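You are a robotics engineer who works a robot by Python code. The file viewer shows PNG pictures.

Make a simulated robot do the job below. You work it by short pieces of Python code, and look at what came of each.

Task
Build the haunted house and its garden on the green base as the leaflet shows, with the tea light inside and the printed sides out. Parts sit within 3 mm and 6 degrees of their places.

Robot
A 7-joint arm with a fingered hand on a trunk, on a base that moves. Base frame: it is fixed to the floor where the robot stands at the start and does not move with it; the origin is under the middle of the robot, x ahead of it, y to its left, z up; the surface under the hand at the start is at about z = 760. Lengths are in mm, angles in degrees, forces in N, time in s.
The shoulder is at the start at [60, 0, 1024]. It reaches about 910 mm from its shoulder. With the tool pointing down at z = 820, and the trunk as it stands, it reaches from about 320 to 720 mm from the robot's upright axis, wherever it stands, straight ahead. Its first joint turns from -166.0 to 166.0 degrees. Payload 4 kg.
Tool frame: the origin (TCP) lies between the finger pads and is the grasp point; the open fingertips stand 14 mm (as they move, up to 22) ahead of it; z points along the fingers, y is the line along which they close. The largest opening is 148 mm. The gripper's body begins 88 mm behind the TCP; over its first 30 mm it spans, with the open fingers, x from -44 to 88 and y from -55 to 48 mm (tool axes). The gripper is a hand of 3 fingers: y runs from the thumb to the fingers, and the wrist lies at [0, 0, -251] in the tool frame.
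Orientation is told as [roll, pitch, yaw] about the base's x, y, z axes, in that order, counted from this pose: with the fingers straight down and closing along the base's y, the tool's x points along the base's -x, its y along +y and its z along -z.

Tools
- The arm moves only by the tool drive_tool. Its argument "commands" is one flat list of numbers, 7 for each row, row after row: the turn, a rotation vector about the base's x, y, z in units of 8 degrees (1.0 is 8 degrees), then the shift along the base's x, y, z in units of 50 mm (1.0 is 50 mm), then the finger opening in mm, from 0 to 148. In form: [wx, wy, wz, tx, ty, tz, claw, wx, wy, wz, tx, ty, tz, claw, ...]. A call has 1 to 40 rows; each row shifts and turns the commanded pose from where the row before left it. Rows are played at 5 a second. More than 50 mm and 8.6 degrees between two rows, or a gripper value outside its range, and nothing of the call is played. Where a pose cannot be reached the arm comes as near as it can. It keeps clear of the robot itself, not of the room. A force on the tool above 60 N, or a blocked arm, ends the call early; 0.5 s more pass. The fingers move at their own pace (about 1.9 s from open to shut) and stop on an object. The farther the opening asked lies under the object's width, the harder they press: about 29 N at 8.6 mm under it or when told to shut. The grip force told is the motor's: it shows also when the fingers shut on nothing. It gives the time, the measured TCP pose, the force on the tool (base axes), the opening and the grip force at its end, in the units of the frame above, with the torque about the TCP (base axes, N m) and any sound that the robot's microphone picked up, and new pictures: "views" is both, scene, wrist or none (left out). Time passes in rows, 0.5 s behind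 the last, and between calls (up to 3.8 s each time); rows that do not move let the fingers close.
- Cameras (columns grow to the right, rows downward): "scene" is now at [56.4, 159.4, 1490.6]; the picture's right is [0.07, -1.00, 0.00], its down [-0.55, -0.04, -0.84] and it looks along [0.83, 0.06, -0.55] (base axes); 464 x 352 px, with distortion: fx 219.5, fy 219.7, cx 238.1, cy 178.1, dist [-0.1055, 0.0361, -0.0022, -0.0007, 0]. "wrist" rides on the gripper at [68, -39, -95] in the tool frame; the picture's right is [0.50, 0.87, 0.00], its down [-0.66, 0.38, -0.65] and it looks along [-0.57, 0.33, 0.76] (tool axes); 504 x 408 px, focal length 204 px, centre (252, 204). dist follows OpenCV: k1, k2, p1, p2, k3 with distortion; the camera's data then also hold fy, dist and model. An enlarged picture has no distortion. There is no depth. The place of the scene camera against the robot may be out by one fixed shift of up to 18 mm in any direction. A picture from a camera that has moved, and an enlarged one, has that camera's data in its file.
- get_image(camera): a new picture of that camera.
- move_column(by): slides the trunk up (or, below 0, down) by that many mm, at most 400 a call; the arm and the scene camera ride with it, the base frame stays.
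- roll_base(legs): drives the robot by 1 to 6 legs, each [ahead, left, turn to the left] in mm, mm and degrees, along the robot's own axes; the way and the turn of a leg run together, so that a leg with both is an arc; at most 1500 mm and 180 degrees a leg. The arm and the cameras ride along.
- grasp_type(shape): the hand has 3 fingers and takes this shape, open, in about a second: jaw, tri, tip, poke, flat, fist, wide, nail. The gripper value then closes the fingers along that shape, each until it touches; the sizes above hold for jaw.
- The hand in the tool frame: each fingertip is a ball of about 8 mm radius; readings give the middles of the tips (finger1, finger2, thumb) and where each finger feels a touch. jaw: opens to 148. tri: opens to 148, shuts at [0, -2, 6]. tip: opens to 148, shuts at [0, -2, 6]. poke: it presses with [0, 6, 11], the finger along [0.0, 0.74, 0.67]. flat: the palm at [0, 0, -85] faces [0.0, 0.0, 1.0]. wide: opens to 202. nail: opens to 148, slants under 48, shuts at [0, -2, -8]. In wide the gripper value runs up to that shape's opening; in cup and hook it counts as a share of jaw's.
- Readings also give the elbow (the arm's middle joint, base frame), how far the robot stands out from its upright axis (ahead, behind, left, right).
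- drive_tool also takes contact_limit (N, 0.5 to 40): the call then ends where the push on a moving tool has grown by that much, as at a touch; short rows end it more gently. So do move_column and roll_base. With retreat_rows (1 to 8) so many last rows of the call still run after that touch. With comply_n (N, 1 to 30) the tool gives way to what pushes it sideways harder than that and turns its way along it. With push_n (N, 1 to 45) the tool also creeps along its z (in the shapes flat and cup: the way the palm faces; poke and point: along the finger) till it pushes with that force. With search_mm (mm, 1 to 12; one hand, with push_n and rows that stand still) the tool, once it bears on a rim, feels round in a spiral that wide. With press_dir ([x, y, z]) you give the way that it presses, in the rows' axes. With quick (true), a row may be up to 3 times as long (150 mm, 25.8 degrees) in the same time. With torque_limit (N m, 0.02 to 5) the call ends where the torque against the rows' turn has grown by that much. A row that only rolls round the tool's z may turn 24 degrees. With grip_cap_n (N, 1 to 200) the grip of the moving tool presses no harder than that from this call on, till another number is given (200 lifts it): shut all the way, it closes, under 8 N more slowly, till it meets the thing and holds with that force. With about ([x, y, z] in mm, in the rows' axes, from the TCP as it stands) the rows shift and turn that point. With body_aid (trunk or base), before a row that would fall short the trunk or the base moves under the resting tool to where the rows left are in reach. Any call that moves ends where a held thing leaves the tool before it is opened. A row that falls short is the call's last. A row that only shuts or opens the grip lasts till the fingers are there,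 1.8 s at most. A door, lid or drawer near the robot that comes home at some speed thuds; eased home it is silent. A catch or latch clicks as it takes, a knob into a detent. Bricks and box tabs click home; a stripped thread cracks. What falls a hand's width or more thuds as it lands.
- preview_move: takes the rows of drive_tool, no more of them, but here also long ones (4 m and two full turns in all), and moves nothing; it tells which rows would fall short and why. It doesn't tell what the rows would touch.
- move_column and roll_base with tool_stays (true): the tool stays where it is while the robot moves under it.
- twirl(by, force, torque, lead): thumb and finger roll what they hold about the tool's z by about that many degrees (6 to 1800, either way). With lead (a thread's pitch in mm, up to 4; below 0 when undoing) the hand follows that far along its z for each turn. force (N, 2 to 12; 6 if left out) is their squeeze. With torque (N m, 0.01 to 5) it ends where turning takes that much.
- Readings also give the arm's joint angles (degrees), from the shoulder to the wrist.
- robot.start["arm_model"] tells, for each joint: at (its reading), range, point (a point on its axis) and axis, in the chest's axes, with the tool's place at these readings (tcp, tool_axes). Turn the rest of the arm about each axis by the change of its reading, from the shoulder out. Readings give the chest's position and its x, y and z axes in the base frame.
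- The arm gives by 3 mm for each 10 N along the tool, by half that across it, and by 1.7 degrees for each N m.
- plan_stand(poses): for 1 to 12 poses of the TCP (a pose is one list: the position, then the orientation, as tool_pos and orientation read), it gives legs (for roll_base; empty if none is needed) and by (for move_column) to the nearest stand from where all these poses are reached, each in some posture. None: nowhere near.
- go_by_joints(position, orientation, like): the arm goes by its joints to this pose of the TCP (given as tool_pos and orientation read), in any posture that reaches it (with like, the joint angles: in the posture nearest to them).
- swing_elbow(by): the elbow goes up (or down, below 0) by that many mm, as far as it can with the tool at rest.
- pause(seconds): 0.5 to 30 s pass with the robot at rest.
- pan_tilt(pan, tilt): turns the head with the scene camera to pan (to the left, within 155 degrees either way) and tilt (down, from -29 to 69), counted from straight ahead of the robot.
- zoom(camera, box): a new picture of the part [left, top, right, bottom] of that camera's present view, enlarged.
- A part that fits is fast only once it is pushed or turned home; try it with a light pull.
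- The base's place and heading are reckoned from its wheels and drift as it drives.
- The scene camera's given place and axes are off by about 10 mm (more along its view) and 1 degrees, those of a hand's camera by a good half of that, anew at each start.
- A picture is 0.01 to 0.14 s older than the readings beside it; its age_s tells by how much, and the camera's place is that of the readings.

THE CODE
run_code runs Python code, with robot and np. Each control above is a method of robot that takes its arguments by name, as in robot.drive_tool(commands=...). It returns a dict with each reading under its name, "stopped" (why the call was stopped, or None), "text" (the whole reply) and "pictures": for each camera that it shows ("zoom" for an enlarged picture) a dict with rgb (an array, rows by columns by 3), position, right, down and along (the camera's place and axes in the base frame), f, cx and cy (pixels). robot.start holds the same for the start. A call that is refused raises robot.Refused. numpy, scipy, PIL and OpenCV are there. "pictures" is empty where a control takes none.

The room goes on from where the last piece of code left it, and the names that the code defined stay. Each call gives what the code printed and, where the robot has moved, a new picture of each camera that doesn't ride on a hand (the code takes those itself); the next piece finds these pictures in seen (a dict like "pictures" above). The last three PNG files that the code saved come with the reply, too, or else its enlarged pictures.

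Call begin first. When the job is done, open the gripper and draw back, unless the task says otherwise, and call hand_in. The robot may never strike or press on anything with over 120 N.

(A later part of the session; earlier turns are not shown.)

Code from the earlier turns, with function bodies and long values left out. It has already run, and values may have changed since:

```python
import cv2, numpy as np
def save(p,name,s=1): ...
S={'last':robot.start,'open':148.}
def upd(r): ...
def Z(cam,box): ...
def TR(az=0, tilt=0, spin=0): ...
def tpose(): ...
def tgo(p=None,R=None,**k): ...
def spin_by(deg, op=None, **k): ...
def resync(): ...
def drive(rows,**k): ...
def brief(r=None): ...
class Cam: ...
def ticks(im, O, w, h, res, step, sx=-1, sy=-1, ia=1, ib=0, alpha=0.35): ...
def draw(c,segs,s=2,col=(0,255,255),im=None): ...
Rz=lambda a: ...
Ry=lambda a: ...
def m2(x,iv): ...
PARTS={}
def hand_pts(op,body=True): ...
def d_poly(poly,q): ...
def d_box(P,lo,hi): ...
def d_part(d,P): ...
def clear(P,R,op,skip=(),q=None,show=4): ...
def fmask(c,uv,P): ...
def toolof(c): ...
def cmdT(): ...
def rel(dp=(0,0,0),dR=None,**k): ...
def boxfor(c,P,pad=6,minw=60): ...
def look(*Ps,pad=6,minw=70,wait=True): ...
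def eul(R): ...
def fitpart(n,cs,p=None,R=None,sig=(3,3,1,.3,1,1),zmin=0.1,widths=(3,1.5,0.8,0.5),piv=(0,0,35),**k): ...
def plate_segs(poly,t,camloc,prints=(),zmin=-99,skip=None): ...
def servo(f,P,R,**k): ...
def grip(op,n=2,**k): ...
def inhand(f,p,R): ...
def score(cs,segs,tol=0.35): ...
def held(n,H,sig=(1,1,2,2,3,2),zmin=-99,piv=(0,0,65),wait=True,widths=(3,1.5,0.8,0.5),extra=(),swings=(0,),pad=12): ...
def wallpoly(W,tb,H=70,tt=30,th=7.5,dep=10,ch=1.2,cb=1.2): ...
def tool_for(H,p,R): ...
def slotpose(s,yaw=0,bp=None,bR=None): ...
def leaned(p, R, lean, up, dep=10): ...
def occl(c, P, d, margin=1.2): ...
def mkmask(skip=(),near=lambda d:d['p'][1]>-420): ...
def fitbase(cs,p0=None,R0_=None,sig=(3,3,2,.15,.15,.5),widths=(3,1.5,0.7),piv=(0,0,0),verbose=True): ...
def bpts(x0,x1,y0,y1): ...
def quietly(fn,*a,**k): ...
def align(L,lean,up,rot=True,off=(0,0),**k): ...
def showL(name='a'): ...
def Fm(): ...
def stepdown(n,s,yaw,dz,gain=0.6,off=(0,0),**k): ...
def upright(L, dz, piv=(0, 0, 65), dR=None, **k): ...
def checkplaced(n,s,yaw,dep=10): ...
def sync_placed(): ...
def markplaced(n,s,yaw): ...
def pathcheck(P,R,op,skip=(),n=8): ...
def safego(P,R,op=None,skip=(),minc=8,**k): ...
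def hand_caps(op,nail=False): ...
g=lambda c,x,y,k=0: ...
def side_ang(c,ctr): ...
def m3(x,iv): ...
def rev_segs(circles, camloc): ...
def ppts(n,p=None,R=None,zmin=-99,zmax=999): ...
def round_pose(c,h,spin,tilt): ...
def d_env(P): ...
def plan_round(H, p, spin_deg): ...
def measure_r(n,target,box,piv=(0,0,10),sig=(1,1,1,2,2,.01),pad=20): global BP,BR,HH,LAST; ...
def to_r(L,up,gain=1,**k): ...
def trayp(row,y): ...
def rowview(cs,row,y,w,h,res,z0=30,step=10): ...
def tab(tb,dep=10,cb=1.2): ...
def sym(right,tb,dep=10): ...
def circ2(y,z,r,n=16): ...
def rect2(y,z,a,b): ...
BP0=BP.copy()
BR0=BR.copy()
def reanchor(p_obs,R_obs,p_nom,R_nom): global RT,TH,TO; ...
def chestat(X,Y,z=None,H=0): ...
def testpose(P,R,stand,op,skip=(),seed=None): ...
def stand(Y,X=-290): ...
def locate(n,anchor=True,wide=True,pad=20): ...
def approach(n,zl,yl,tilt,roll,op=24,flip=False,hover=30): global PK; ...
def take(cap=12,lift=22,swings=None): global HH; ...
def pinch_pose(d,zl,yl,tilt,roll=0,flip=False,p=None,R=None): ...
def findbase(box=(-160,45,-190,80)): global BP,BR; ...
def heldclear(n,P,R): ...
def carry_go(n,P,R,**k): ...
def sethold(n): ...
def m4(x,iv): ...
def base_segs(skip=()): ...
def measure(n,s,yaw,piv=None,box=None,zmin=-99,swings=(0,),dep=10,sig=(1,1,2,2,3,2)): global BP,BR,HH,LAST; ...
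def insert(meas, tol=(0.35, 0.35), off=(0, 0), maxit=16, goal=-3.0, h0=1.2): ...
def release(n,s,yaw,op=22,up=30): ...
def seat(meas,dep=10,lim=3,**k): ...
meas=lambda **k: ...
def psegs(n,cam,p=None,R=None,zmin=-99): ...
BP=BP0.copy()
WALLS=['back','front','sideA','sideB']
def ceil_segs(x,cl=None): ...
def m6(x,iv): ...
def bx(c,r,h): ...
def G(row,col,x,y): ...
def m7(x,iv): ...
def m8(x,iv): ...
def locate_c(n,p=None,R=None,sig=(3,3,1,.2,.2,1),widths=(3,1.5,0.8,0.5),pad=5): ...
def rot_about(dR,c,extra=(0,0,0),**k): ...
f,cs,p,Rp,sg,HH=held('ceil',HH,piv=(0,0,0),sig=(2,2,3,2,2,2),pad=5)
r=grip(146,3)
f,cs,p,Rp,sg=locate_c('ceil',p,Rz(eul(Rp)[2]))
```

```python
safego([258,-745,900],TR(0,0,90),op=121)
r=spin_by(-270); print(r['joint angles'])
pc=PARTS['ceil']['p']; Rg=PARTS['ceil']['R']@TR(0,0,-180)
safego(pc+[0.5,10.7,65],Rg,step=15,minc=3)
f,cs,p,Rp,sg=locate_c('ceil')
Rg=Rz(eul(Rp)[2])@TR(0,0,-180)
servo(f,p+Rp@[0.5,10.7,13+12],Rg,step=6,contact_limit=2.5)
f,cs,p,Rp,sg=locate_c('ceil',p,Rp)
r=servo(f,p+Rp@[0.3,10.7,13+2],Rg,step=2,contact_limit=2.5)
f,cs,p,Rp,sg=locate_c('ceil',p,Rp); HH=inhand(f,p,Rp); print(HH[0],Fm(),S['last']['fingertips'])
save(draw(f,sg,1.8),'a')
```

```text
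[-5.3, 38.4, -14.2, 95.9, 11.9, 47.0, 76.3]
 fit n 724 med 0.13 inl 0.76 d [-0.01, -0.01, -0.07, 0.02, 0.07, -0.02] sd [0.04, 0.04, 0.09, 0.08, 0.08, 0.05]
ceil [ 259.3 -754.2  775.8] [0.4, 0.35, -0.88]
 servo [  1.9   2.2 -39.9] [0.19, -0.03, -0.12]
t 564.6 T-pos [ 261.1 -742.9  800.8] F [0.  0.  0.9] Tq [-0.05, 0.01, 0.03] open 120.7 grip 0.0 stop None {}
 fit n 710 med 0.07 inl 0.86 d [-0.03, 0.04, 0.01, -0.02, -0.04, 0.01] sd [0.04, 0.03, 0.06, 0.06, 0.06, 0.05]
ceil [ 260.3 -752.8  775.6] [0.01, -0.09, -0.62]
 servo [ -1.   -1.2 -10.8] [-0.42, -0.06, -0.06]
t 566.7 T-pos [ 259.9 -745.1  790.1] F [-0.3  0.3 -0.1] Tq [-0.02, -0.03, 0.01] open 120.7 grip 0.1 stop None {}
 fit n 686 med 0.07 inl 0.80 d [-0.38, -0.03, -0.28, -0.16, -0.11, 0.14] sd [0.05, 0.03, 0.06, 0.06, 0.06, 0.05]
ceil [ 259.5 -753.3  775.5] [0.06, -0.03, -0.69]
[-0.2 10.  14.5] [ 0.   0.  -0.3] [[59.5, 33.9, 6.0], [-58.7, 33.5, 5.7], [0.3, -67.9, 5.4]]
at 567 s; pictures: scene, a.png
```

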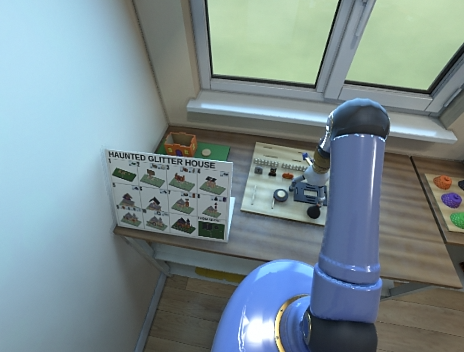

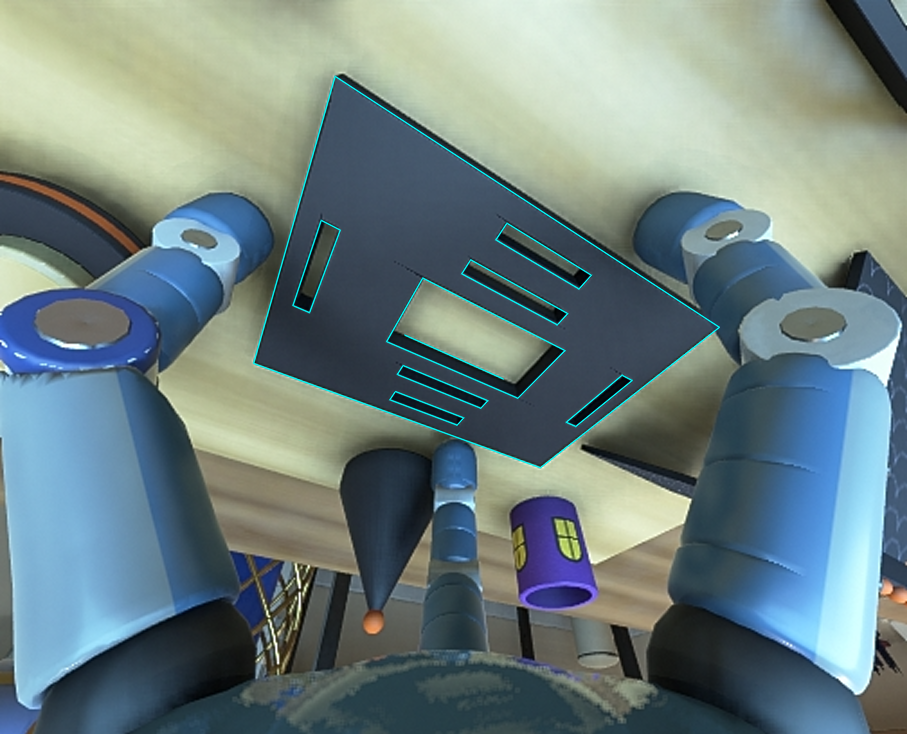

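```python
rel([0,0,-2.6],step=0.5,contact_limit=3.5); upd(robot.pause(seconds=0.5)); print(Fm())
r=grip(113,2,grip_cap_n=8); print(r['fingertips'])
r=grip(85,4); print(r['fingertips'],Fm())
f,cs,p,Rp,sg,HH=held('ceil',HH,piv=(0,0,0),sig=(3,3,3,1,1,2),pad=5)
r=rel([0,0,5],step=1); print(r['fingertips'])
f,cs,p,Rp,sg,HH=held('ceil',HH,piv=(0,0,0),sig=(2,2,3,2,2,2),pad=5); print(Fm())
r=rel([0,0,5],step=1); print(r['fingertips'])
f,cs,p,Rp,sg,HH=held('ceil',HH,piv=(0,0,0),sig=(2,2,3,2,2,2),pad=5); print(Fm())
save(draw(f,sg,1.8),'a')
```

```text
t 568.6 T-pos [ 258.5 -743.5  789. ] F [-1.2  0.3  1.5] Tq [-0.05, -0.02, 0.02] open 120.7 grip 0.1 stop stopped in row 5: the force on the tool changed by as much as was asked; the commanded pose now lies on the row's line, as far along as the tool got {'touch': [[63.4, 33.3, 14.4], [-65.2, 33.8, 14.3], None]}
[ 0.  -0.5  0.7]
t 570.2 T-pos [ 258.6 -743.5  789.4] F [ 0.4 -1.1  2.6] Tq [-0.02, -0.0, 0.02] open 108.5 grip 2.3 stop None {'touch': [[50.0, 31.5, 7.4], [-50.1, 31.1, 9.0], [-0.3, -58.5, 8.6]]}
[[53.7, 30.6, 6.3], [-54.3, 31.0, 5.5], [-0.5, -60.7, 6.9]]
t 571.3 T-pos [ 261.  -744.9  789.8] F [ 0.4 -0.7  3.1] Tq [-0.13, 0.04, 0.05] open 106.2 grip 7.7 stop None {'touch': [[47.7, 30.1, 8.2], [-48.9, 29.5, 7.8], [0.1, -53.2, 5.9]]}
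[[52.6, 30.1, 5.5], [-54.1, 30.0, 6.3], [-0.2, -58.7, 6.3]] [-0.2  0.1  2.8]
fit n 483 med 0.13 inl 0.78 d [-0.02, 0.25, -0.04, -0.02, 0.04, -0.06] sd [0.07, 0.07, 0.11, 0.1, 0.11, 0.1] scores [390]
ceil at [ 260.5 -751.6  776.8] [1.23, 0.13, -1.68] in-hand pivot [0.86, 8.71, 13.82] turned [1.32, 0.09, -1.06]
t 573.4 T-pos [ 259.2 -744.9  796.1] F [-0.1 -2.8  6.1] Tq [-0.03, -0.01, 0.04] open 90.8 grip 7.5 stop None {'touch': [[47.6, 30.6, 13.8], [-48.1, 29.4, 14.7], [-0.2, -50.5, 13.6]]}
[[48.5, 27.3, 6.5], [-49.0, 27.1, 6.2], [0.3, -50.2, 5.2]]
fit n 320 med 0.11 inl 0.63 d [0.42, 0.53, 0.78, 0.28, -1.04, 0.27] sd [0.1, 0.12, 0.16, 0.12, 0.15, 0.1] scores [243]
ceil at [ 261.8 -753.6  784. ] [3.07, 0.7, -0.92] in-hand pivot [2.63, 9.05, 12.12] turned [1.87, 0.58, 0.76]
[-0.1 -2.4  6.7]
t 574.9 T-pos [ 259.1 -743.8  798.7] F [0.1 0.2 0. ] Tq [0.02, 0.0, 0.03] open 90.6 grip 7.9 stop None {'touch': [[48.1, 29.9, 15.1], [-48.5, 29.8, 14.4], [1.0, -53.2, 14.6]]}
[[49.3, 26.4, 5.2], [-47.6, 26.4, 5.7], [0.0, -49.3, 6.3]]
fit n 310 med 0.22 inl 0.55 d [-0.18, -0.21, -0.26, -0.0, 0.09, 0.0] sd [0.08, 0.07, 0.16, 0.12, 0.13, 0.08] scores [207]
ceil at [ 262.8 -753.5  787.3] [5.66, 0.55, -0.34] in-hand pivot [3.25, 10.48, 12.08] turned [2.46, -0.18, 0.47]
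[ 0.2  0.3 -0.4]
at 575 s; pictures: scene, a.png
```

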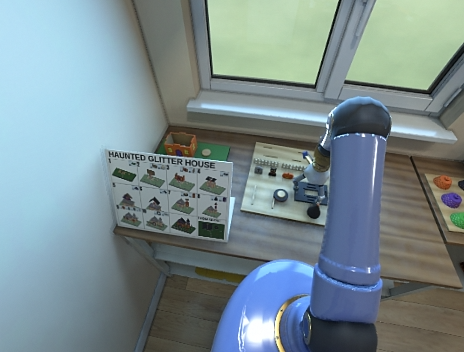

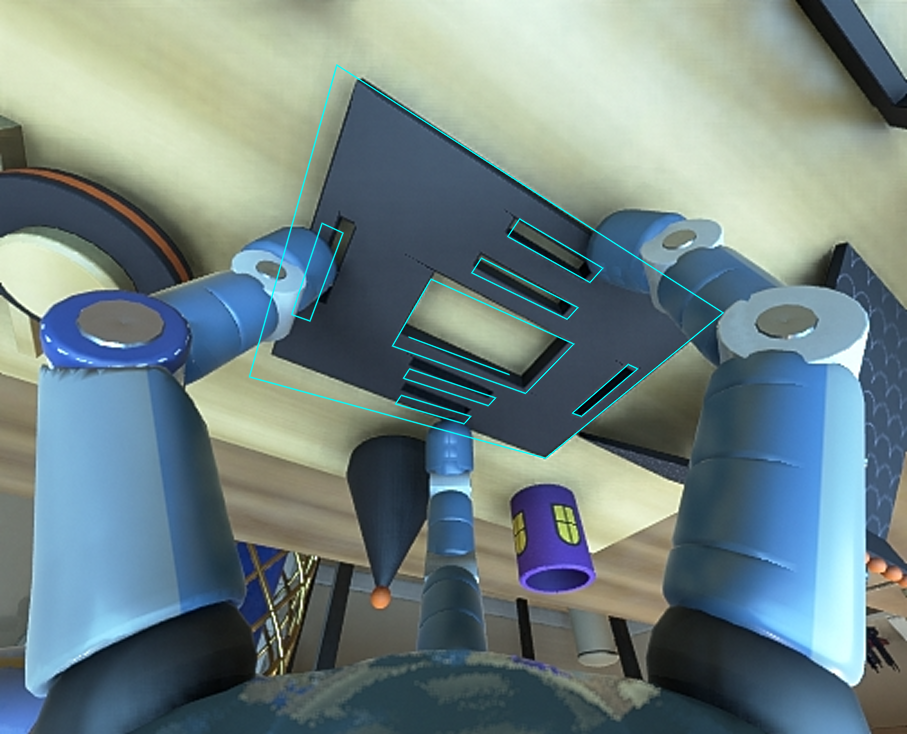

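```python
grip(100,2); rel([0,0,45],step=8,quiet=True)
safego([240,-720,890],TR(0,0,-180),minc=3); safego([236,-706,890],TR(0,0,-90))
f,cs,p,Rp,sg=locate_c('ceil',widths=(5,2.5,1,.5)); PARTS['ceil'].update(p=p,R=Rz(eul(Rp)[2]))
r=upd(robot.grasp_type(shape='nail'))
for op in (80,64,58,54,51,48,44):
    S['open']=op; r=drive([[0]*6+[op]]*3); print(op,r['opening'],r['fingertips'])
S['open']=52; drive([[0]*6+[52]]*3)
zf=Cam(Z('wrist',[270,110,440,248])); pt,Rt=toolof(zf)
d=Rt@[np.cos(np.radians(30)),np.sin(np.radians(30)),0]; nrm=Rt@[0.5,-0.866,0]
im=zf.warp(pt+d*50+Rt@[0,0,-20]+nrm*7,d,Rt[:,2],70,70,8); im=ticks(im,[0,50,-20],70,70,8,10,sx=1,sy=1,ia=1,ib=2)
save(np.hstack([cv2.resize(draw(cs[0],sg,1.5),(692,560)),im]),'a')
```

```text
t 576.4 T-pos [ 259.3 -744.   798.9] F [0.9 1.  0.6] Tq [-0.02, -0.0, 0.01] open 100.7 grip 0.0 stop None {}
 fit n 816 med 0.10 inl 0.77 d [0.18, -0.31, -0.36, 0.08, -0.01, 0.08] sd [0.04, 0.06, 0.11, 0.06, 0.08, 0.04]
ceil [ 260.4 -757.2  774.8] [-0.21, 0.09, -0.48]
80 80.6 [[42.7, 23.9, 6.1], [-40.8, 24.2, 7.0], [1.2, -48.8, 5.6]]
64 63.3 [[34.0, 19.4, 1.6], [-33.9, 20.2, 1.7], [0.0, -39.6, 1.4]]
58 58.4 [[30.0, 17.9, -1.1], [-30.9, 18.8, -2.0], [0.4, -36.6, -1.6]]
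54 52.9 [[30.7, 17.7, -5.3], [-29.8, 17.0, -3.3], [0.2, -34.1, -4.0]]
51 49.9 [[28.0, 16.1, -5.7], [-29.8, 16.4, -6.3], [-0.2, -32.5, -7.4]]
48 48.6 [[27.3, 16.1, -7.5], [-28.2, 16.2, -7.9], [0.4, -32.0, -7.3]]
44 41.1 [[24.7, 14.0, -8.3], [-25.0, 13.4, -8.0], [-0.4, -28.9, -7.6]]
at 594 s; pictures: scene, a.png
```

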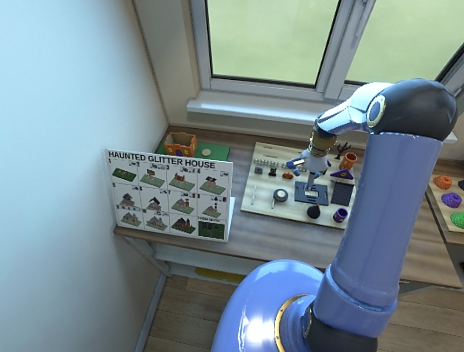

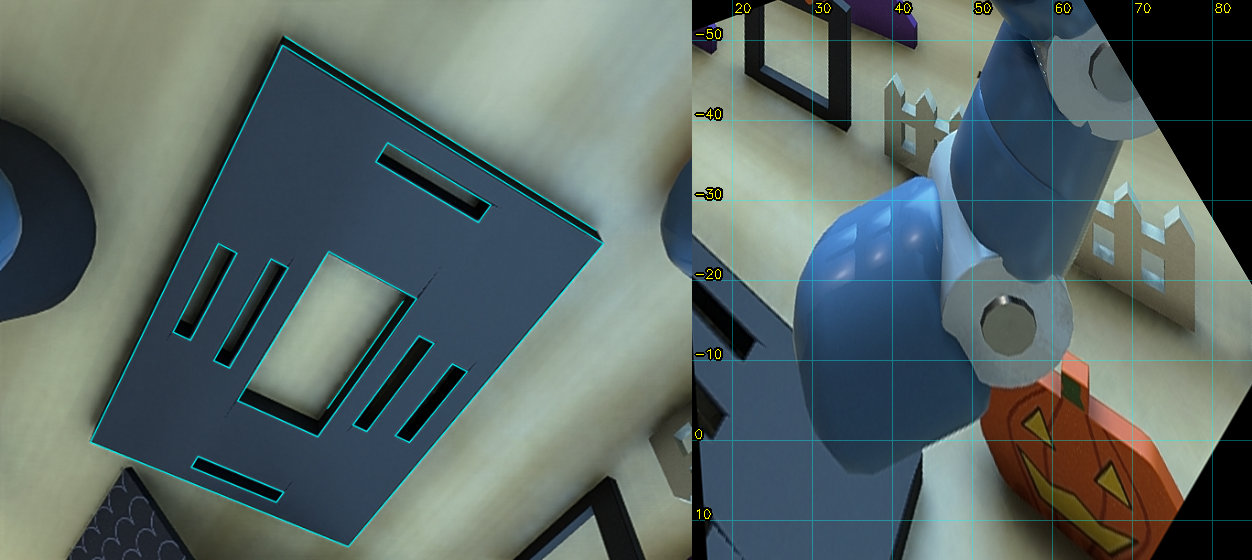

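```python
hand_caps_jaw=hand_caps
def hand_caps(op,nail=False):
    if S['last'].get('shape')!='nail' or op>70: return hand_caps_jaw(op)
    rho=8+op/2; z=np.interp(op,[48,54,64,72],[-8,-4.3,1.6,6]); caps=[]
    prof=[(rho,z),(rho+19.5,z-8),(rho+33,z-40),(38,-90)]
    for a in (-90,30,150):
        d=np.array([np.cos(np.radians(a)),np.sin(np.radians(a)),0]); P=[d*r+[0,0,zz] for r,zz in prof]
        caps+=[(P[0],P[1],8.),(P[1],P[2],11.),(P[2],P[3],12)]
    return caps
cpos=np.array([-22.5,47.9,0]); p=PARTS['ceil']['p']; Rp=PARTS['ceil']['R']; Rg=Rp@TR(0,0,-90)
print(clear(p+Rp@cpos+[0,0,5],Rg,56,skip=['ceil'],show=5))
safego(p+Rp@cpos+[0,0,35],Rg,op=56,step=12,minc=3)
f,cs,p,Rp,sg=locate_c('ceil'); Rg=Rz(eul(Rp)[2])@TR(0,0,-90)
servo(f,p+Rp@cpos+[0,0,16],Rg,step=5,contact_limit=2.5)
for i in range(3):
    f,cs,p,Rp,sg=locate_c('ceil',p,Rp); e=p+Rp@cpos+[0,0,16]-toolof(f)[0]; print(e)
    if np.abs(e[:2]).max()<0.6: break
    servo(f,p+Rp@cpos+[0,0,16],Rg,quiet=True)
r=rel([0,0,-12.5],step=1,contact_limit=3); print(r['fingertips'])
f,cs,p,Rp,sg=locate_c('ceil',p,Rp); HH=inhand(f,p,Rp); print(HH[0],Fm())
z=Cam(Z('wrist',[140,90,370,276]))
save(np.hstack([draw(f,sg,1.6),draw(z,[],1.6)]),'a')
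```

```text
[(-1.1, 'tray', 0), (13.2, 'disk', 4), (14.9, 'table', 0), (18.5, 'cone', 1), (38.5, 'pump', 5)]
 fit n 621 med 0.13 inl 0.73 d [0.07, 0.01, -0.09, -0.05, -0.04, 0.11] sd [0.06, 0.09, 0.1, 0.06, 0.09, 0.06]
ceil [ 261.  -756.2  775.4] [-0.11, -0.11, -0.39]
 servo [ -0.5  -0.5 -18.8] [0.03, -0.2, 0.61]
t 597.5 T-pos [ 238.5 -710.5  789.4] F [0.3 0.5 0.2] Tq [-0.03, -0.01, -0.01] open 54.7 grip 0.1 stop None {}
 fit n 650 med 0.12 inl 0.86 d [0.09, -0.02, -0.09, -0.05, 0.03, 0.01] sd [0.05, 0.08, 0.08, 0.05, 0.08, 0.05]
ceil [ 259.8 -757.7  776.3] [-0.2, -0.06, -0.49]
[0.1 1.  0.9]
 servo [0.1 1.  0.9] [0.05, -0.27, 0.18]
 fit n 653 med 0.12 inl 0.83 d [0.04, 0.06, -0.04, -0.05, -0.03, 0.07] sd [0.05, 0.08, 0.09, 0.05, 0.08, 0.05]
ceil [ 259.9 -757.1  774.2] [-0.14, -0.04, -0.47]
[-0.2 -0.1 -0.1]
t 602.2 T-pos [ 240.1 -709.7  780.1] F [ 0.2 -0.1  1.3] Tq [-0.02, -0.0, 0.01] open 55.8 grip 0.1 stop stopped in row 13: the force on the tool changed by as much as was asked; the commanded pose now lies on the row's line, as far along as the tool got {'touch': [[29.8, 14.1, 5.9], [-30.2, 15.0, 5.9], None]}
[[31.1, 18.3, -2.8], [-30.4, 18.1, -3.0], [0.6, -35.3, -4.6]]
 fit n 682 med 0.09 inl 0.80 d [0.15, 0.01, -0.11, -0.08, 0.01, 0.06] sd [0.04, 0.07, 0.07, 0.05, 0.07, 0.04]
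ceil [ 260.7 -757.   775. ] [-0.21, -0.01, -0.36]
[-48.2  21.8   5.2] [-0.1 -0.2  1.1]
at 603 s; pictures: scene, a.png
```

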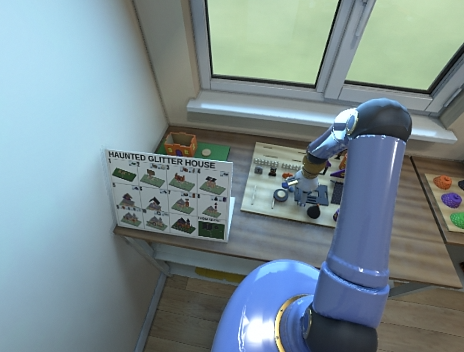

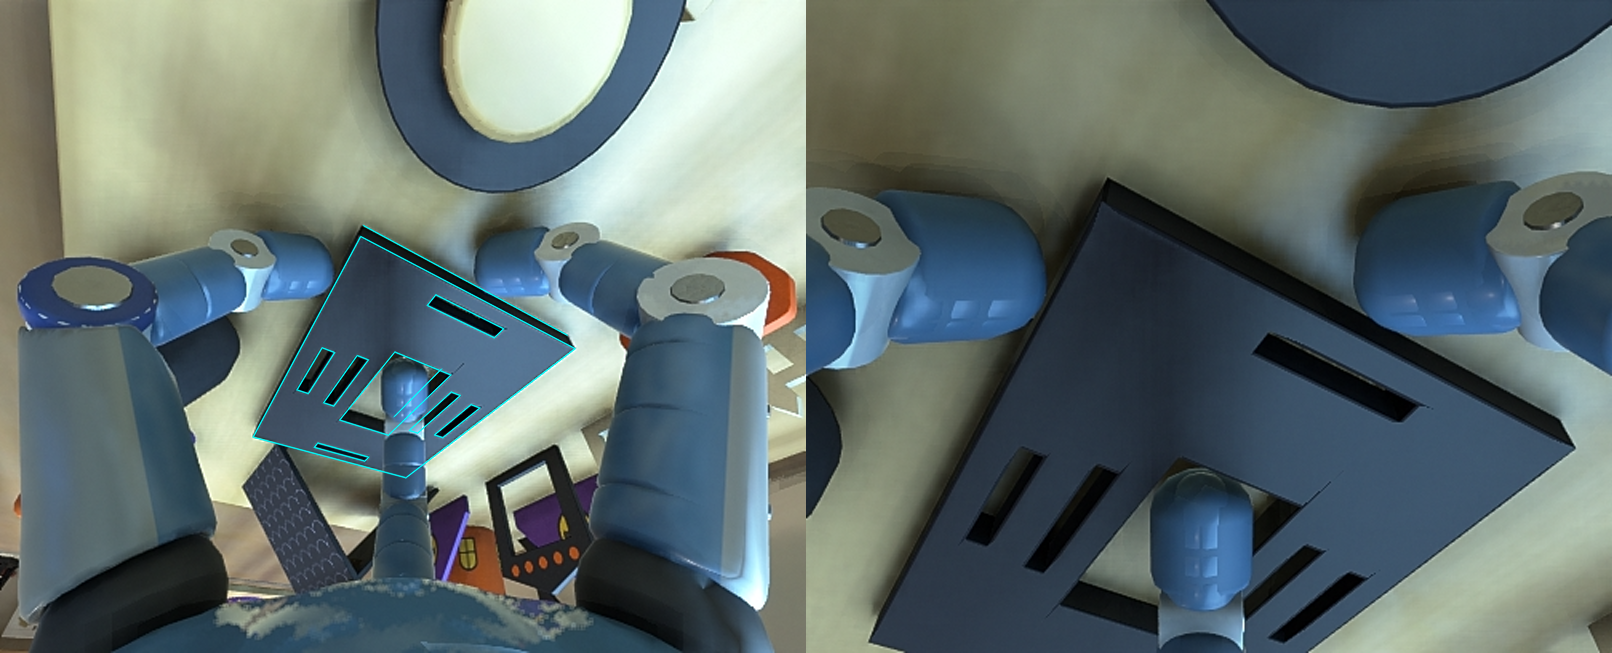

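```python
r=grip(51,3,grip_cap_n=6); print(r['fingertips'])
r=rel([0,0,-5],step=0.7,contact_limit=3); print(r['fingertips'])
f,cs,p,Rp,sg=locate_c('ceil',p,Rp); HH=inhand(f,p,Rp); print(HH[0],Fm())
r=grip(25,6,grip_cap_n=6,push_n=3); resync(); print(r['fingertips'],r['text'][:0])
f,cs,p,Rp,sg=locate_c('ceil',p,Rp,sig=(3,3,1,2,2,2)); HH=inhand(f,p,Rp); print(HH[0],Fm())
z=Cam(Z('wrist',[140,90,370,276]))
save(np.hstack([draw(f,sg,1.6),draw(z,[],1.6)]),'a')
```

```text
t 604.2 T-pos [ 238.1 -708.2  779.4] F [ 0.1 -0.5  0.5] Tq [-0.03, -0.05, -0.04] open 50.2 grip 0.1 stop stopped in row 3: the held thing left the tool; the commanded pose is now the measured one {}
[[30.3, 16.9, -7.6], [-30.0, 17.1, -7.2], [0.2, -33.3, -5.5]]
t 606.3 T-pos [ 237.  -709.7  776.6] F [ 0.  -0.2  0.5] Tq [-0.02, -0.02, 0.04] open 50.9 grip 0.1 stop stopped in row 8: the force on the tool changed by as much as was asked; the commanded pose now lies on the row's line, as far along as the tool got {'touch': [[26.7, 11.7, 2.5], None, [-0.9, -29.2, 1.9]]}
[[29.0, 16.6, -7.1], [-28.5, 17.4, -6.8], [-0.5, -32.8, -7.4]]
 fit n 667 med 0.09 inl 0.78 d [0.12, 0.04, -0.06, -0.05, 0.05, 0.02] sd [0.04, 0.07, 0.07, 0.05, 0.07, 0.04]
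ceil [ 261.  -757.3  774.8] [-0.13, -0.02, -1.33]
[-47.9  23.4   1.9] [ 0.2 -0.   2. ]
t 609.4 T-pos [ 238.2 -709.   775.6] F [-0.5  0.5  2.9] Tq [-0.03, -0.03, 0.04] open 42.8 grip 5.9 stop None {'touch': [[18.6, 14.6, -5.1], [-22.7, 13.0, -4.8], [-0.1, -24.2, -7.8]]}
[[25.5, 14.4, -8.5], [-26.9, 15.2, -9.0], [-0.2, -29.5, -8.3]] 
 fit n 632 med 0.11 inl 0.81 d [0.07, 0.04, -0.02, -0.03, 0.03, 0.01] sd [0.05, 0.08, 0.08, 0.05, 0.07, 0.05]
ceil [ 259.9 -757.8  774.9] [-0.13, -0.05, -3.42]
[-48.8  21.6  -0.1] [-0.7 -0.1  2.8]
at 610 s; pictures: scene, a.png
```

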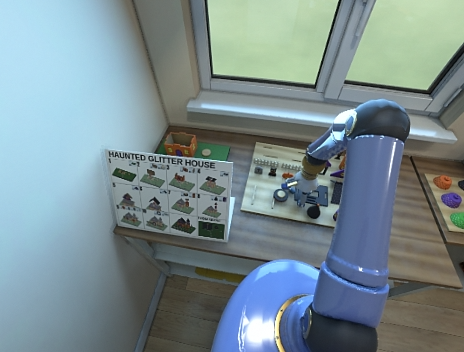

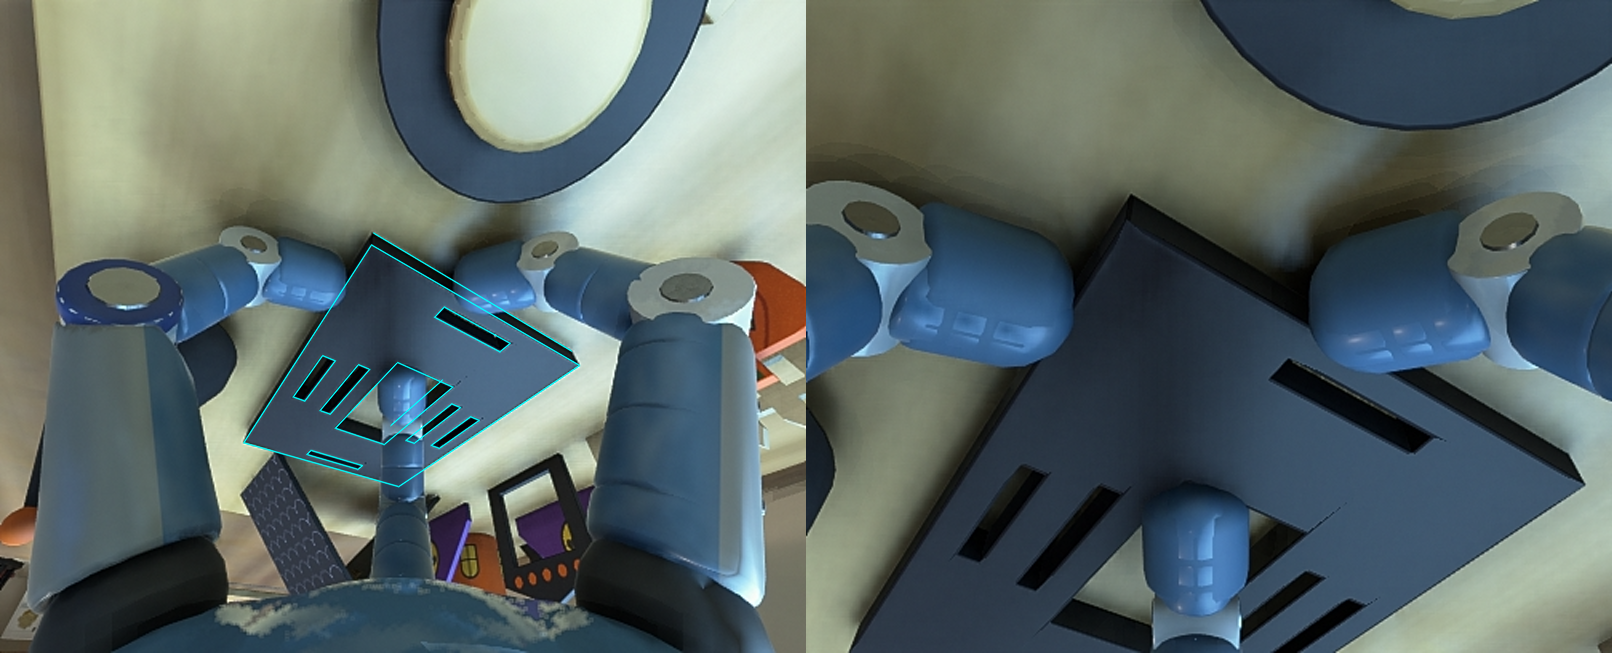

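```python
PV=(-23,47,4)
for dz in (4,5):
    r=rel([0,0,dz],step=2); print(r['fingertips'])
    f,cs,p,Rp,sg,HH=held('ceil',HH,piv=PV,sig=(2,2,3,4,4,2),pad=5,widths=(5,2.5,1,.5)); print(Fm())
z=Cam(Z('wrist',[140,90,370,276]))
save(np.hstack([draw(f,sg,1.6),draw(z,[],1.6)]),'a')
```

```text
t 610.6 T-pos [ 236.7 -710.   777.1] F [0.  0.3 0. ] Tq [-0.0, 0.05, 0.01] open 42.7 grip 6.1 stop None {'touch': [[18.1, 13.7, -4.9], [-22.8, 14.3, -6.2], [-0.1, -24.5, -7.8]]}
[[25.5, 14.4, -8.5], [-27.0, 15.4, -8.5], [-0.2, -29.5, -8.3]]
fit n 627 med 0.10 inl 0.83 d [0.09, -0.08, -0.15, -0.05, -0.02, 0.07] sd [0.07, 0.08, 0.13, 0.05, 0.07, 0.05] scores [548]
ceil at [ 260.3 -758.1  775.5] [0.52, 0.43, -3.67] in-hand pivot [-0.61, 1.76, -3.64] turned [0.71, 0.28, -0.42]
[ 0.3 -0.1  0.3]
t 612.2 T-pos [ 238.6 -708.6  783. ] F [ 0.9  0.  -1.1] Tq [0.0, -0.04, 0.0] open 42.8 grip 5.8 stop None {'touch': [[17.6, 15.3, -4.3], [-23.0, 12.5, -4.1], [-0.2, -23.9, -7.7]]}
[[24.5, 14.5, -8.8], [-27.0, 15.4, -8.5], [-0.2, -29.5, -8.3]]
fit n 619 med 0.09 inl 0.82 d [0.11, -0.09, -0.17, -0.05, -0.01, 0.07] sd [0.07, 0.08, 0.13, 0.05, 0.07, 0.05] scores [521]
ceil at [ 258.7 -758.   779.5] [2.24, 1.73, -4.47] in-hand pivot [-0.5, 2.08, -3.34] turned [1.71, 1.22, -0.69]
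[-0.4  0.5  0.1]
at 613 s; pictures: scene, a.png
```

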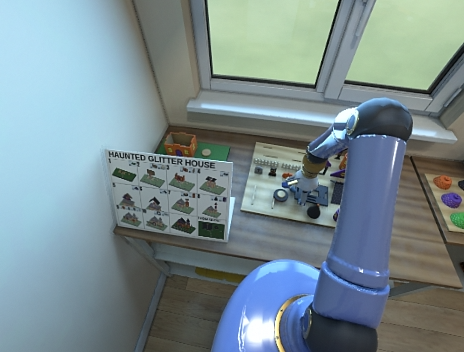

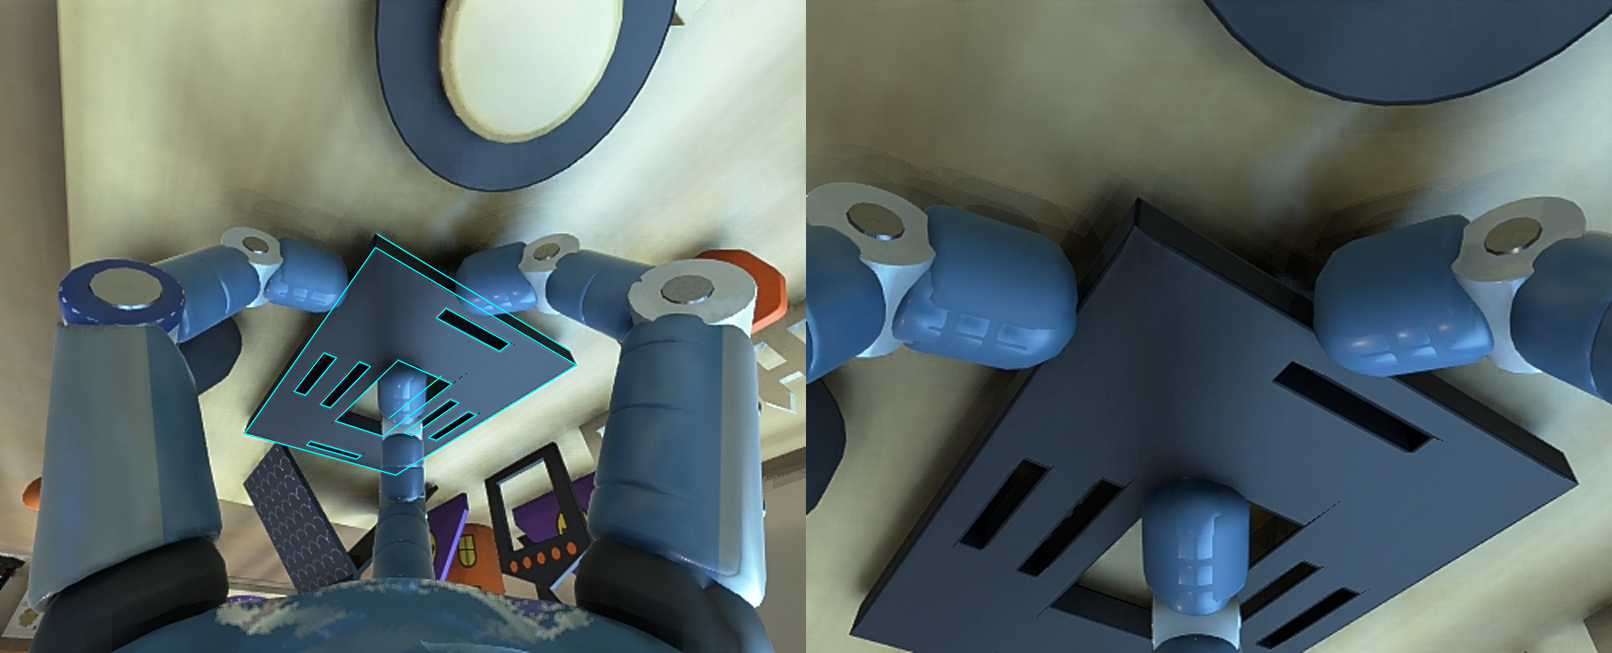

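```python
for dz in (4,4):
    r=rel([0,0,dz],step=2); print(r['fingertips'])
    f,cs,p,Rp,sg,HH=held('ceil',HH,piv=PV,sig=(2,2,3,4,4,2),pad=5,widths=(5,2.5,1,.5)); print('lowest',ppts('ceil',p,Rp)[:,2].min())
upd(robot.pause(seconds=8)); brief()
f,cs,p,Rp,sg,HH=held('ceil',HH,piv=PV,sig=(2,2,3,4,4,2),pad=5,widths=(5,2.5,1,.5)); print('lowest',ppts('ceil',p,Rp)[:,2].min())
z=Cam(Z('wrist',[140,90,370,276]))
save(np.hstack([draw(f,sg,1.6),draw(z,[],1.6)]),'a')
```

```text
t 613.5 T-pos [ 237.  -707.6  787.9] F [ 0.6 -0.4 -1.5] Tq [-0.01, 0.0, 0.01] open 43.0 grip 6.4 stop None {'touch': [[18.2, 15.8, -3.5], [-23.2, 13.0, -2.6], [0.4, -24.1, -8.1]]}
[[24.5, 14.5, -8.8], [-27.0, 15.4, -8.5], [-0.2, -29.5, -8.3]]
fit n 621 med 0.09 inl 0.80 d [0.16, -0.08, -0.23, -0.09, -0.03, 0.04] sd [0.07, 0.08, 0.13, 0.05, 0.07, 0.05] scores [520]
ceil at [ 259.  -757.3  780.7] [3.15, 3.11, -4.06] in-hand pivot [-0.41, 2.14, -2.95] turned [0.97, 1.37, 0.28]
lowest 774.468460864466
t 614.7 T-pos [ 237.8 -708.1  790.9] F [0.3 0.3 0.3] Tq [0.04, 0.06, 0.03] open 42.5 grip 5.9 stop None {'touch': [[17.9, 14.7, -4.3], [-22.4, 14.0, -1.7], [-0.6, -24.0, -8.3]]}
[[25.4, 13.8, -7.6], [-27.0, 15.4, -8.5], [-0.2, -29.5, -8.3]]
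fit n 617 med 0.09 inl 0.81 d [0.17, -0.17, -0.29, -0.11, -0.03, 0.06] sd [0.07, 0.08, 0.14, 0.05, 0.07, 0.05] scores [519]
ceil at [ 259.6 -756.1  785.2] [3.33, 3.25, -4.39] in-hand pivot [-0.44, 2.17, -2.95] turned [0.27, 0.12, -0.23]
lowest 778.6033329005242
t 623.2 T-pos [ 237.8 -708.1  790.9] F [ 0.6 -0.3 -0.1] Tq [0.02, -0.01, 0.01] open 42.5 grip 6.5 stop None {'touch': [[18.2, 15.2, -2.7], [-22.2, 14.7, -1.4], [-1.1, -23.7, -7.1]]}
fit n 614 med 0.09 inl 0.79 d [0.16, -0.19, -0.34, -0.13, -0.06, 0.07] sd [0.07, 0.08, 0.13, 0.05, 0.07, 0.05] scores [510]
ceil at [ 260.  -755.9  785.2] [3.35, 2.6, -3.98] in-hand pivot [-0.43, 2.1, -2.79] turned [-0.03, -0.64, 0.4]
lowest 779.0992192054186
at 624 s; pictures: scene, a.png
```

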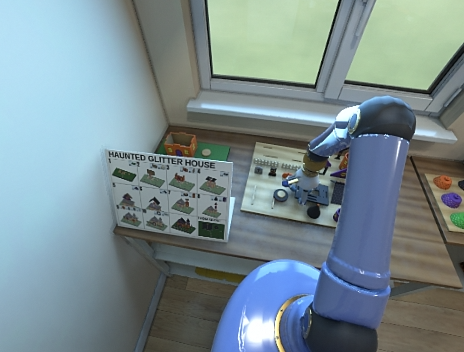

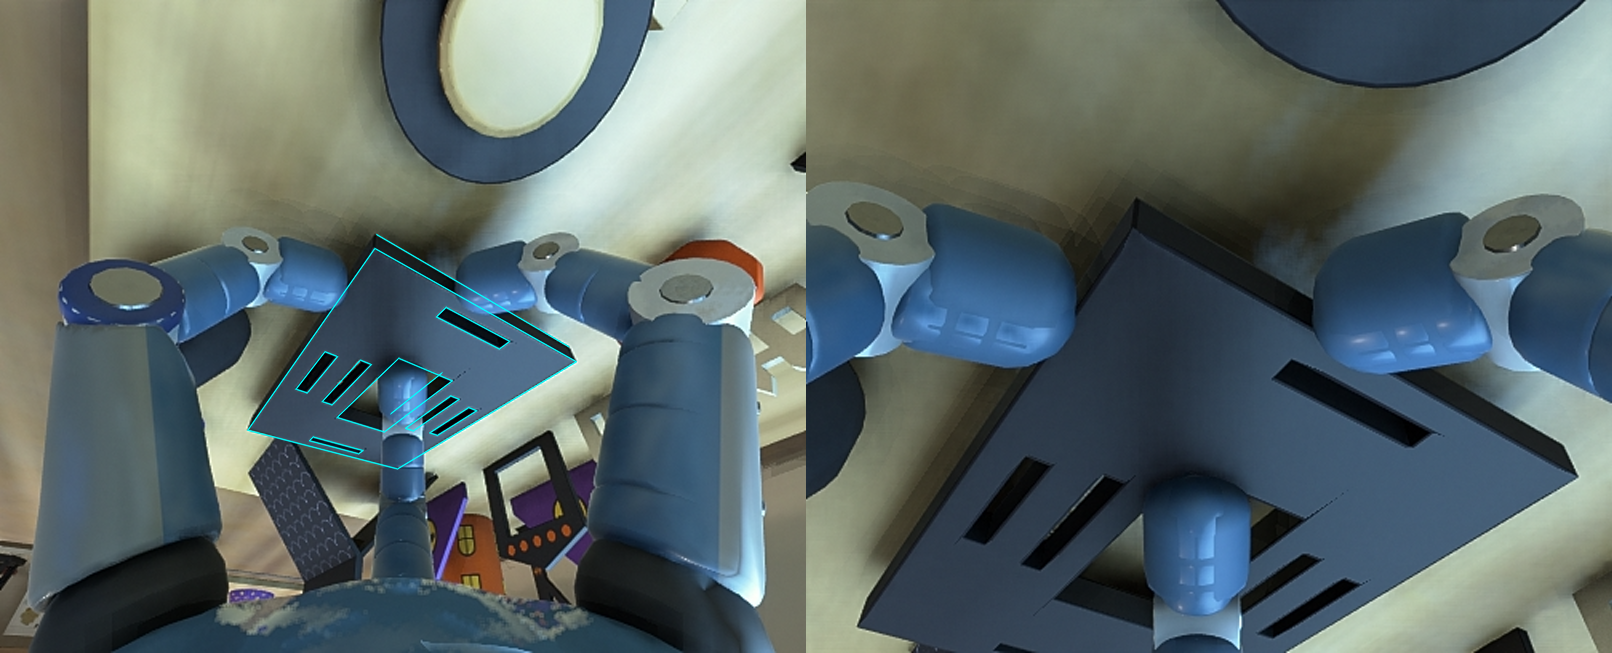

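```python
n='ceil'
pt,Rt=toolof(f); Rl=Rz(eul(Rp)[2]); dR=Rl@Rp.T
rel([0,0,4],dR,step=2,astep=1.5,quiet=True)
f,cs,p,Rp,sg,HH=held('ceil',HH,piv=PV,sig=(2,2,3,4,4,2),pad=5)
op=S['open']
r=drive([[0,0,0,0,0,0.25,op],[0,0,0,0,0,-0.25,op]]*2+[[0,0,0,0.15,0,0,op],[0,0,0,-0.15,0,0,op]]*2+[[0,0,0,0,0.15,0,op],[0,0,0,0,-0.15,0,op]]*2); brief()
f,cs,p,Rp,sg,HH=held('ceil',HH,piv=PV,sig=(2,2,3,4,4,2),pad=5); print('lowest',ppts('ceil',p,Rp)[:,2].min())
save(draw(f,sg,1.4),'a')
```

```text
fit n 629 med 0.10 inl 0.75 d [0.09, -0.04, -0.05, -0.03, 0.03, 0.01] sd [0.07, 0.08, 0.13, 0.06, 0.07, 0.05] scores [525]
ceil at [ 260.4 -757.3  794.2] [0.18, 0.05, -3.95] in-hand pivot [-0.42, 2.05, -2.91] turned [0.16, 0.08, 0.06]
t 628.0 T-pos [ 237.4 -706.6  795. ] F [-0.4  0.8 -0.3] Tq [0.03, 0.01, -0.02] open 42.5 grip 5.4 stop None {'touch': [[18.1, 14.7, -3.0], [-21.9, 13.4, -1.9], [-0.1, -24.3, -6.5]]}
fit n 624 med 0.10 inl 0.76 d [0.06, -0.02, 0.01, 0.01, 0.06, 0.03] sd [0.08, 0.08, 0.13, 0.05, 0.07, 0.05] scores [536]
ceil at [ 260.6 -756.8  793.9] [0.32, 0.25, -3.89] in-hand pivot [-0.41, 2.0, -2.98] turned [0.13, 0.06, 0.02]
lowest 793.3239904795257
at 629 s; pictures: scene, a.png
```

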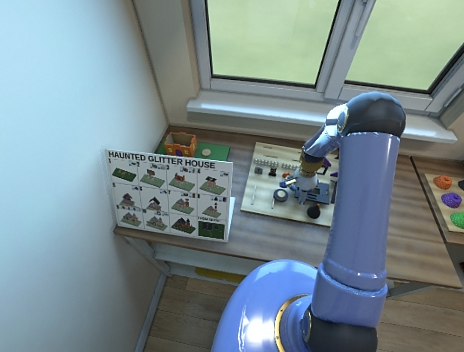

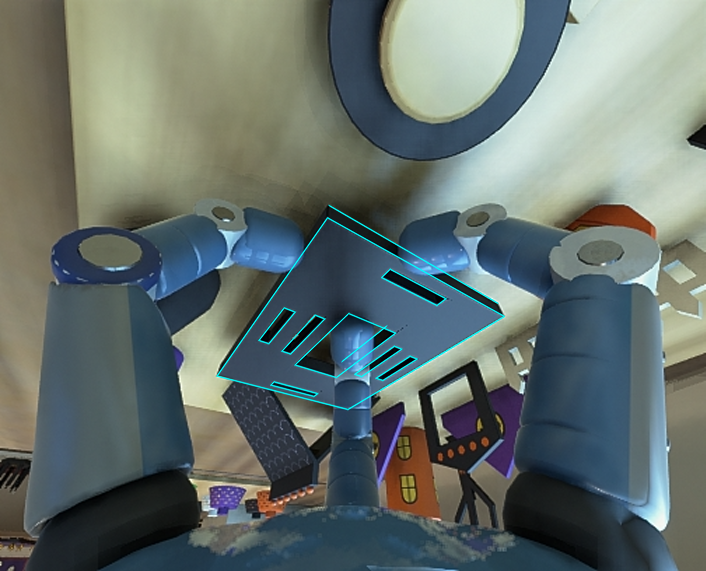

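```python
P,R=cmdT()
rel([0,0,85],step=10,quiet=True)
carry_go(n,[318,-700,882],Rz(3.9)@R,step=12,astep=2)
stand(-372,-289); resync()
f,cs,p,Rp,sg,HH=held('ceil',HH,piv=PV,sig=(2,2,3,4,4,2),pad=5)
P,R=tool_for(HH,BP0+[-10,0,70+32],BR0)
carry_go(n,P,R,step=15); sethold(n); print(S['last']['joint angles'])
for w_ in WALLS: PARTS[w_].pop('keep',None)
save(findbase((-160,60,-100,117)),'b')
f,cs,p,Rp,sg,HH=held('ceil',HH,piv=PV,sig=(2,2,3,4,4,2),pad=5)
save(draw(f,sg,1.8),'a')
```

```text
robot (array([-312.5, -705. ]), np.float64(0.3565131112687965)) stop None [663.0, 340.0, 338.0, 315.0] tool [ 304.  -696.8  881.1]
robot (array([-308. , -378.4]), np.float64(-0.34348688873120636)) stop None [664.0, 341.0, 339.0, 321.0] tool [ 308.9 -375.9  880.7]
robot (array([-287.2, -372.7]), np.float64(0.05651311126879932)) stop None [664.0, 326.0, 338.0, 321.0] tool [ 327.8 -367.   880.9]
fit n 622 med 0.11 inl 0.85 d [0.08, -0.01, -0.13, -0.06, 0.01, -0.01] sd [0.07, 0.09, 0.14, 0.05, 0.07, 0.05] scores [555]
ceil at [ 353.1 -414.1  878.2] [0.78, 0.59, -0.14] in-hand pivot [-0.55, 2.17, -2.48] turned [0.48, 0.44, -0.16]
[-24.2, 63.3, 2.7, 48.7, -8.3, 67.1, 24.8]
base [ 396.7 -170.2  779. ] [0.03, 0.17, -0.33] score 532 532
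reanchor [ 1.  -3.7] -0.28 robot (array([-287.4, -372.3]), np.float64(0.3323073441195987))
fit n 632 med 0.11 inl 0.78 d [0.05, 0.03, -0.09, -0.02, -0.14, 0.08] sd [0.08, 0.09, 0.13, 0.05, 0.07, 0.06] scores [516]
ceil at [ 383.  -163.9  881.7] [0.5, 0.43, 0.07] in-hand pivot [-0.46, 2.11, -2.66] turned [0.55, 0.23, 0.05]
at 643 s; pictures: scene, b.png, a.png
```

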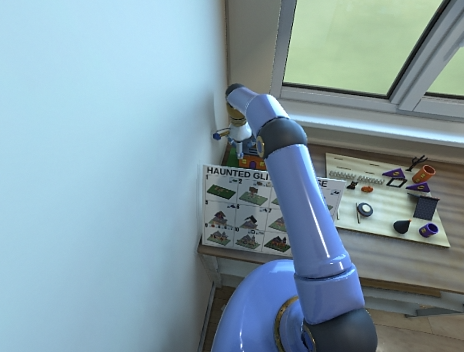

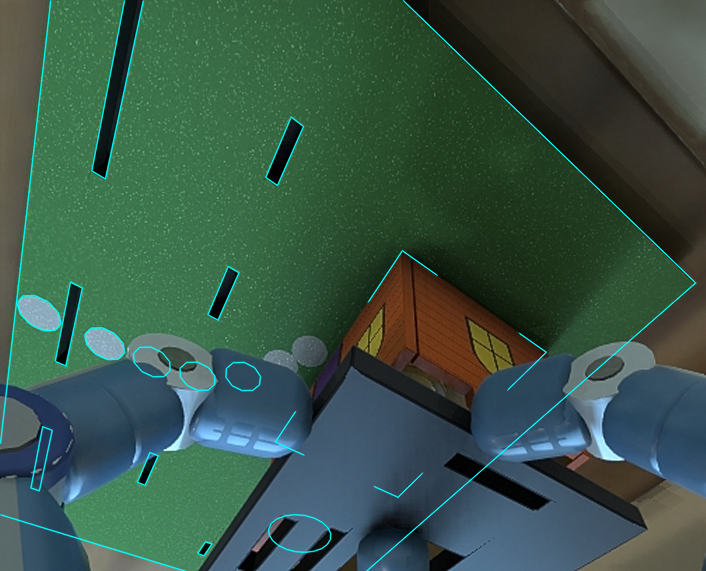

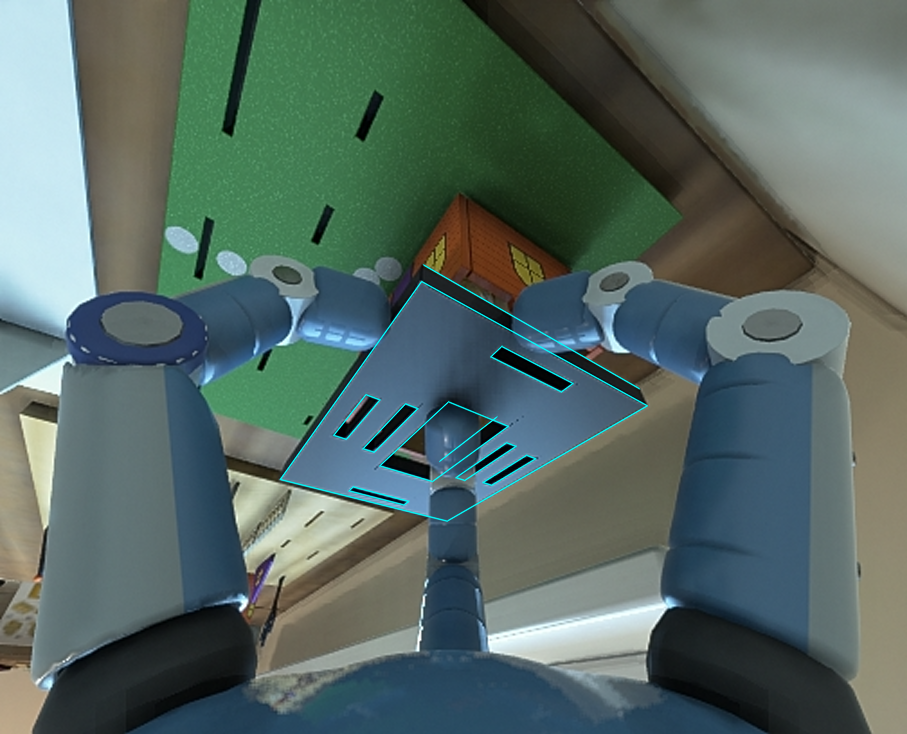

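```python
import inspect
print(tpose())
print(BP, BP0)
```

```text
(array([ 356.5, -116.6,  883.4]), array([[-0.1,  1. ,  0.1],
       [ 1. ,  0.1, -0.1],
       [-0.1,  0.1, -1. ]]))
[ 395.6 -166.5  780.1] [ 395.6 -166.5  780.1]
at 643 s; pictures: none, as the robot has not moved
```

```python
np.set_printoptions(precision=2,suppress=True)
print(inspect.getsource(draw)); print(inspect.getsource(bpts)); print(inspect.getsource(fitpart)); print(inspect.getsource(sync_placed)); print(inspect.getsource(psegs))
L=measure_r('ceil',[0,0,70],(-160,45,-190,80),piv=PV,sig=(2,2,3,4,4,2),pad=5)
print(eul(L['R']))
save(L['f'].rgb if hasattr(L['f'],'rgb') else L['f'].img,'a.png',2)
save(draw(L['cs'][0],L['sg'],1.5),'b.png')
```

```text
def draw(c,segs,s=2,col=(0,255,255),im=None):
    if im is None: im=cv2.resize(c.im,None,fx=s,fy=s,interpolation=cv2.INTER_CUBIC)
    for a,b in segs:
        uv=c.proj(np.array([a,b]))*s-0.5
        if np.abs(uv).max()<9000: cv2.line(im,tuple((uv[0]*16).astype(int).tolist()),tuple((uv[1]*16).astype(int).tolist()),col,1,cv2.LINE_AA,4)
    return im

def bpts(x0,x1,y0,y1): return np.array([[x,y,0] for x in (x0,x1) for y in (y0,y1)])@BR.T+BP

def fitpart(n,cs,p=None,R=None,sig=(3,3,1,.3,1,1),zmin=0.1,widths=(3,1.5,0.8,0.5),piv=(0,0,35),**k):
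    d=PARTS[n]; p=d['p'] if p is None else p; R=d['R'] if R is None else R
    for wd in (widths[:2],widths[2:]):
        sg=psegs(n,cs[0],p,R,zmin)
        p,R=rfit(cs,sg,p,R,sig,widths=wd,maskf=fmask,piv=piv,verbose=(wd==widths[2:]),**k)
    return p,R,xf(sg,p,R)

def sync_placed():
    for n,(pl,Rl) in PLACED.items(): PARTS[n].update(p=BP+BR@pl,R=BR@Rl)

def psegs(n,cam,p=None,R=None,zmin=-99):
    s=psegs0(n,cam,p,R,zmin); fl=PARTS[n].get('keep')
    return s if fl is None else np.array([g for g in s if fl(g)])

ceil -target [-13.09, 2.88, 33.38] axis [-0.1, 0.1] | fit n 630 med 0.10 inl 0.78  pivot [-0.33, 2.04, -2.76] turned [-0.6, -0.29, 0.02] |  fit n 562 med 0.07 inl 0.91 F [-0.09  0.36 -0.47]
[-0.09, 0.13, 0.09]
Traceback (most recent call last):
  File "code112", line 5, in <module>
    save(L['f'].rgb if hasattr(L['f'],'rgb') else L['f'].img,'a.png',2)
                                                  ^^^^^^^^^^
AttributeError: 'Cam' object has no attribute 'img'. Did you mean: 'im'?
at 643 s; pictures: scene, 1250_zoom.png, 1251_zoom.png
```

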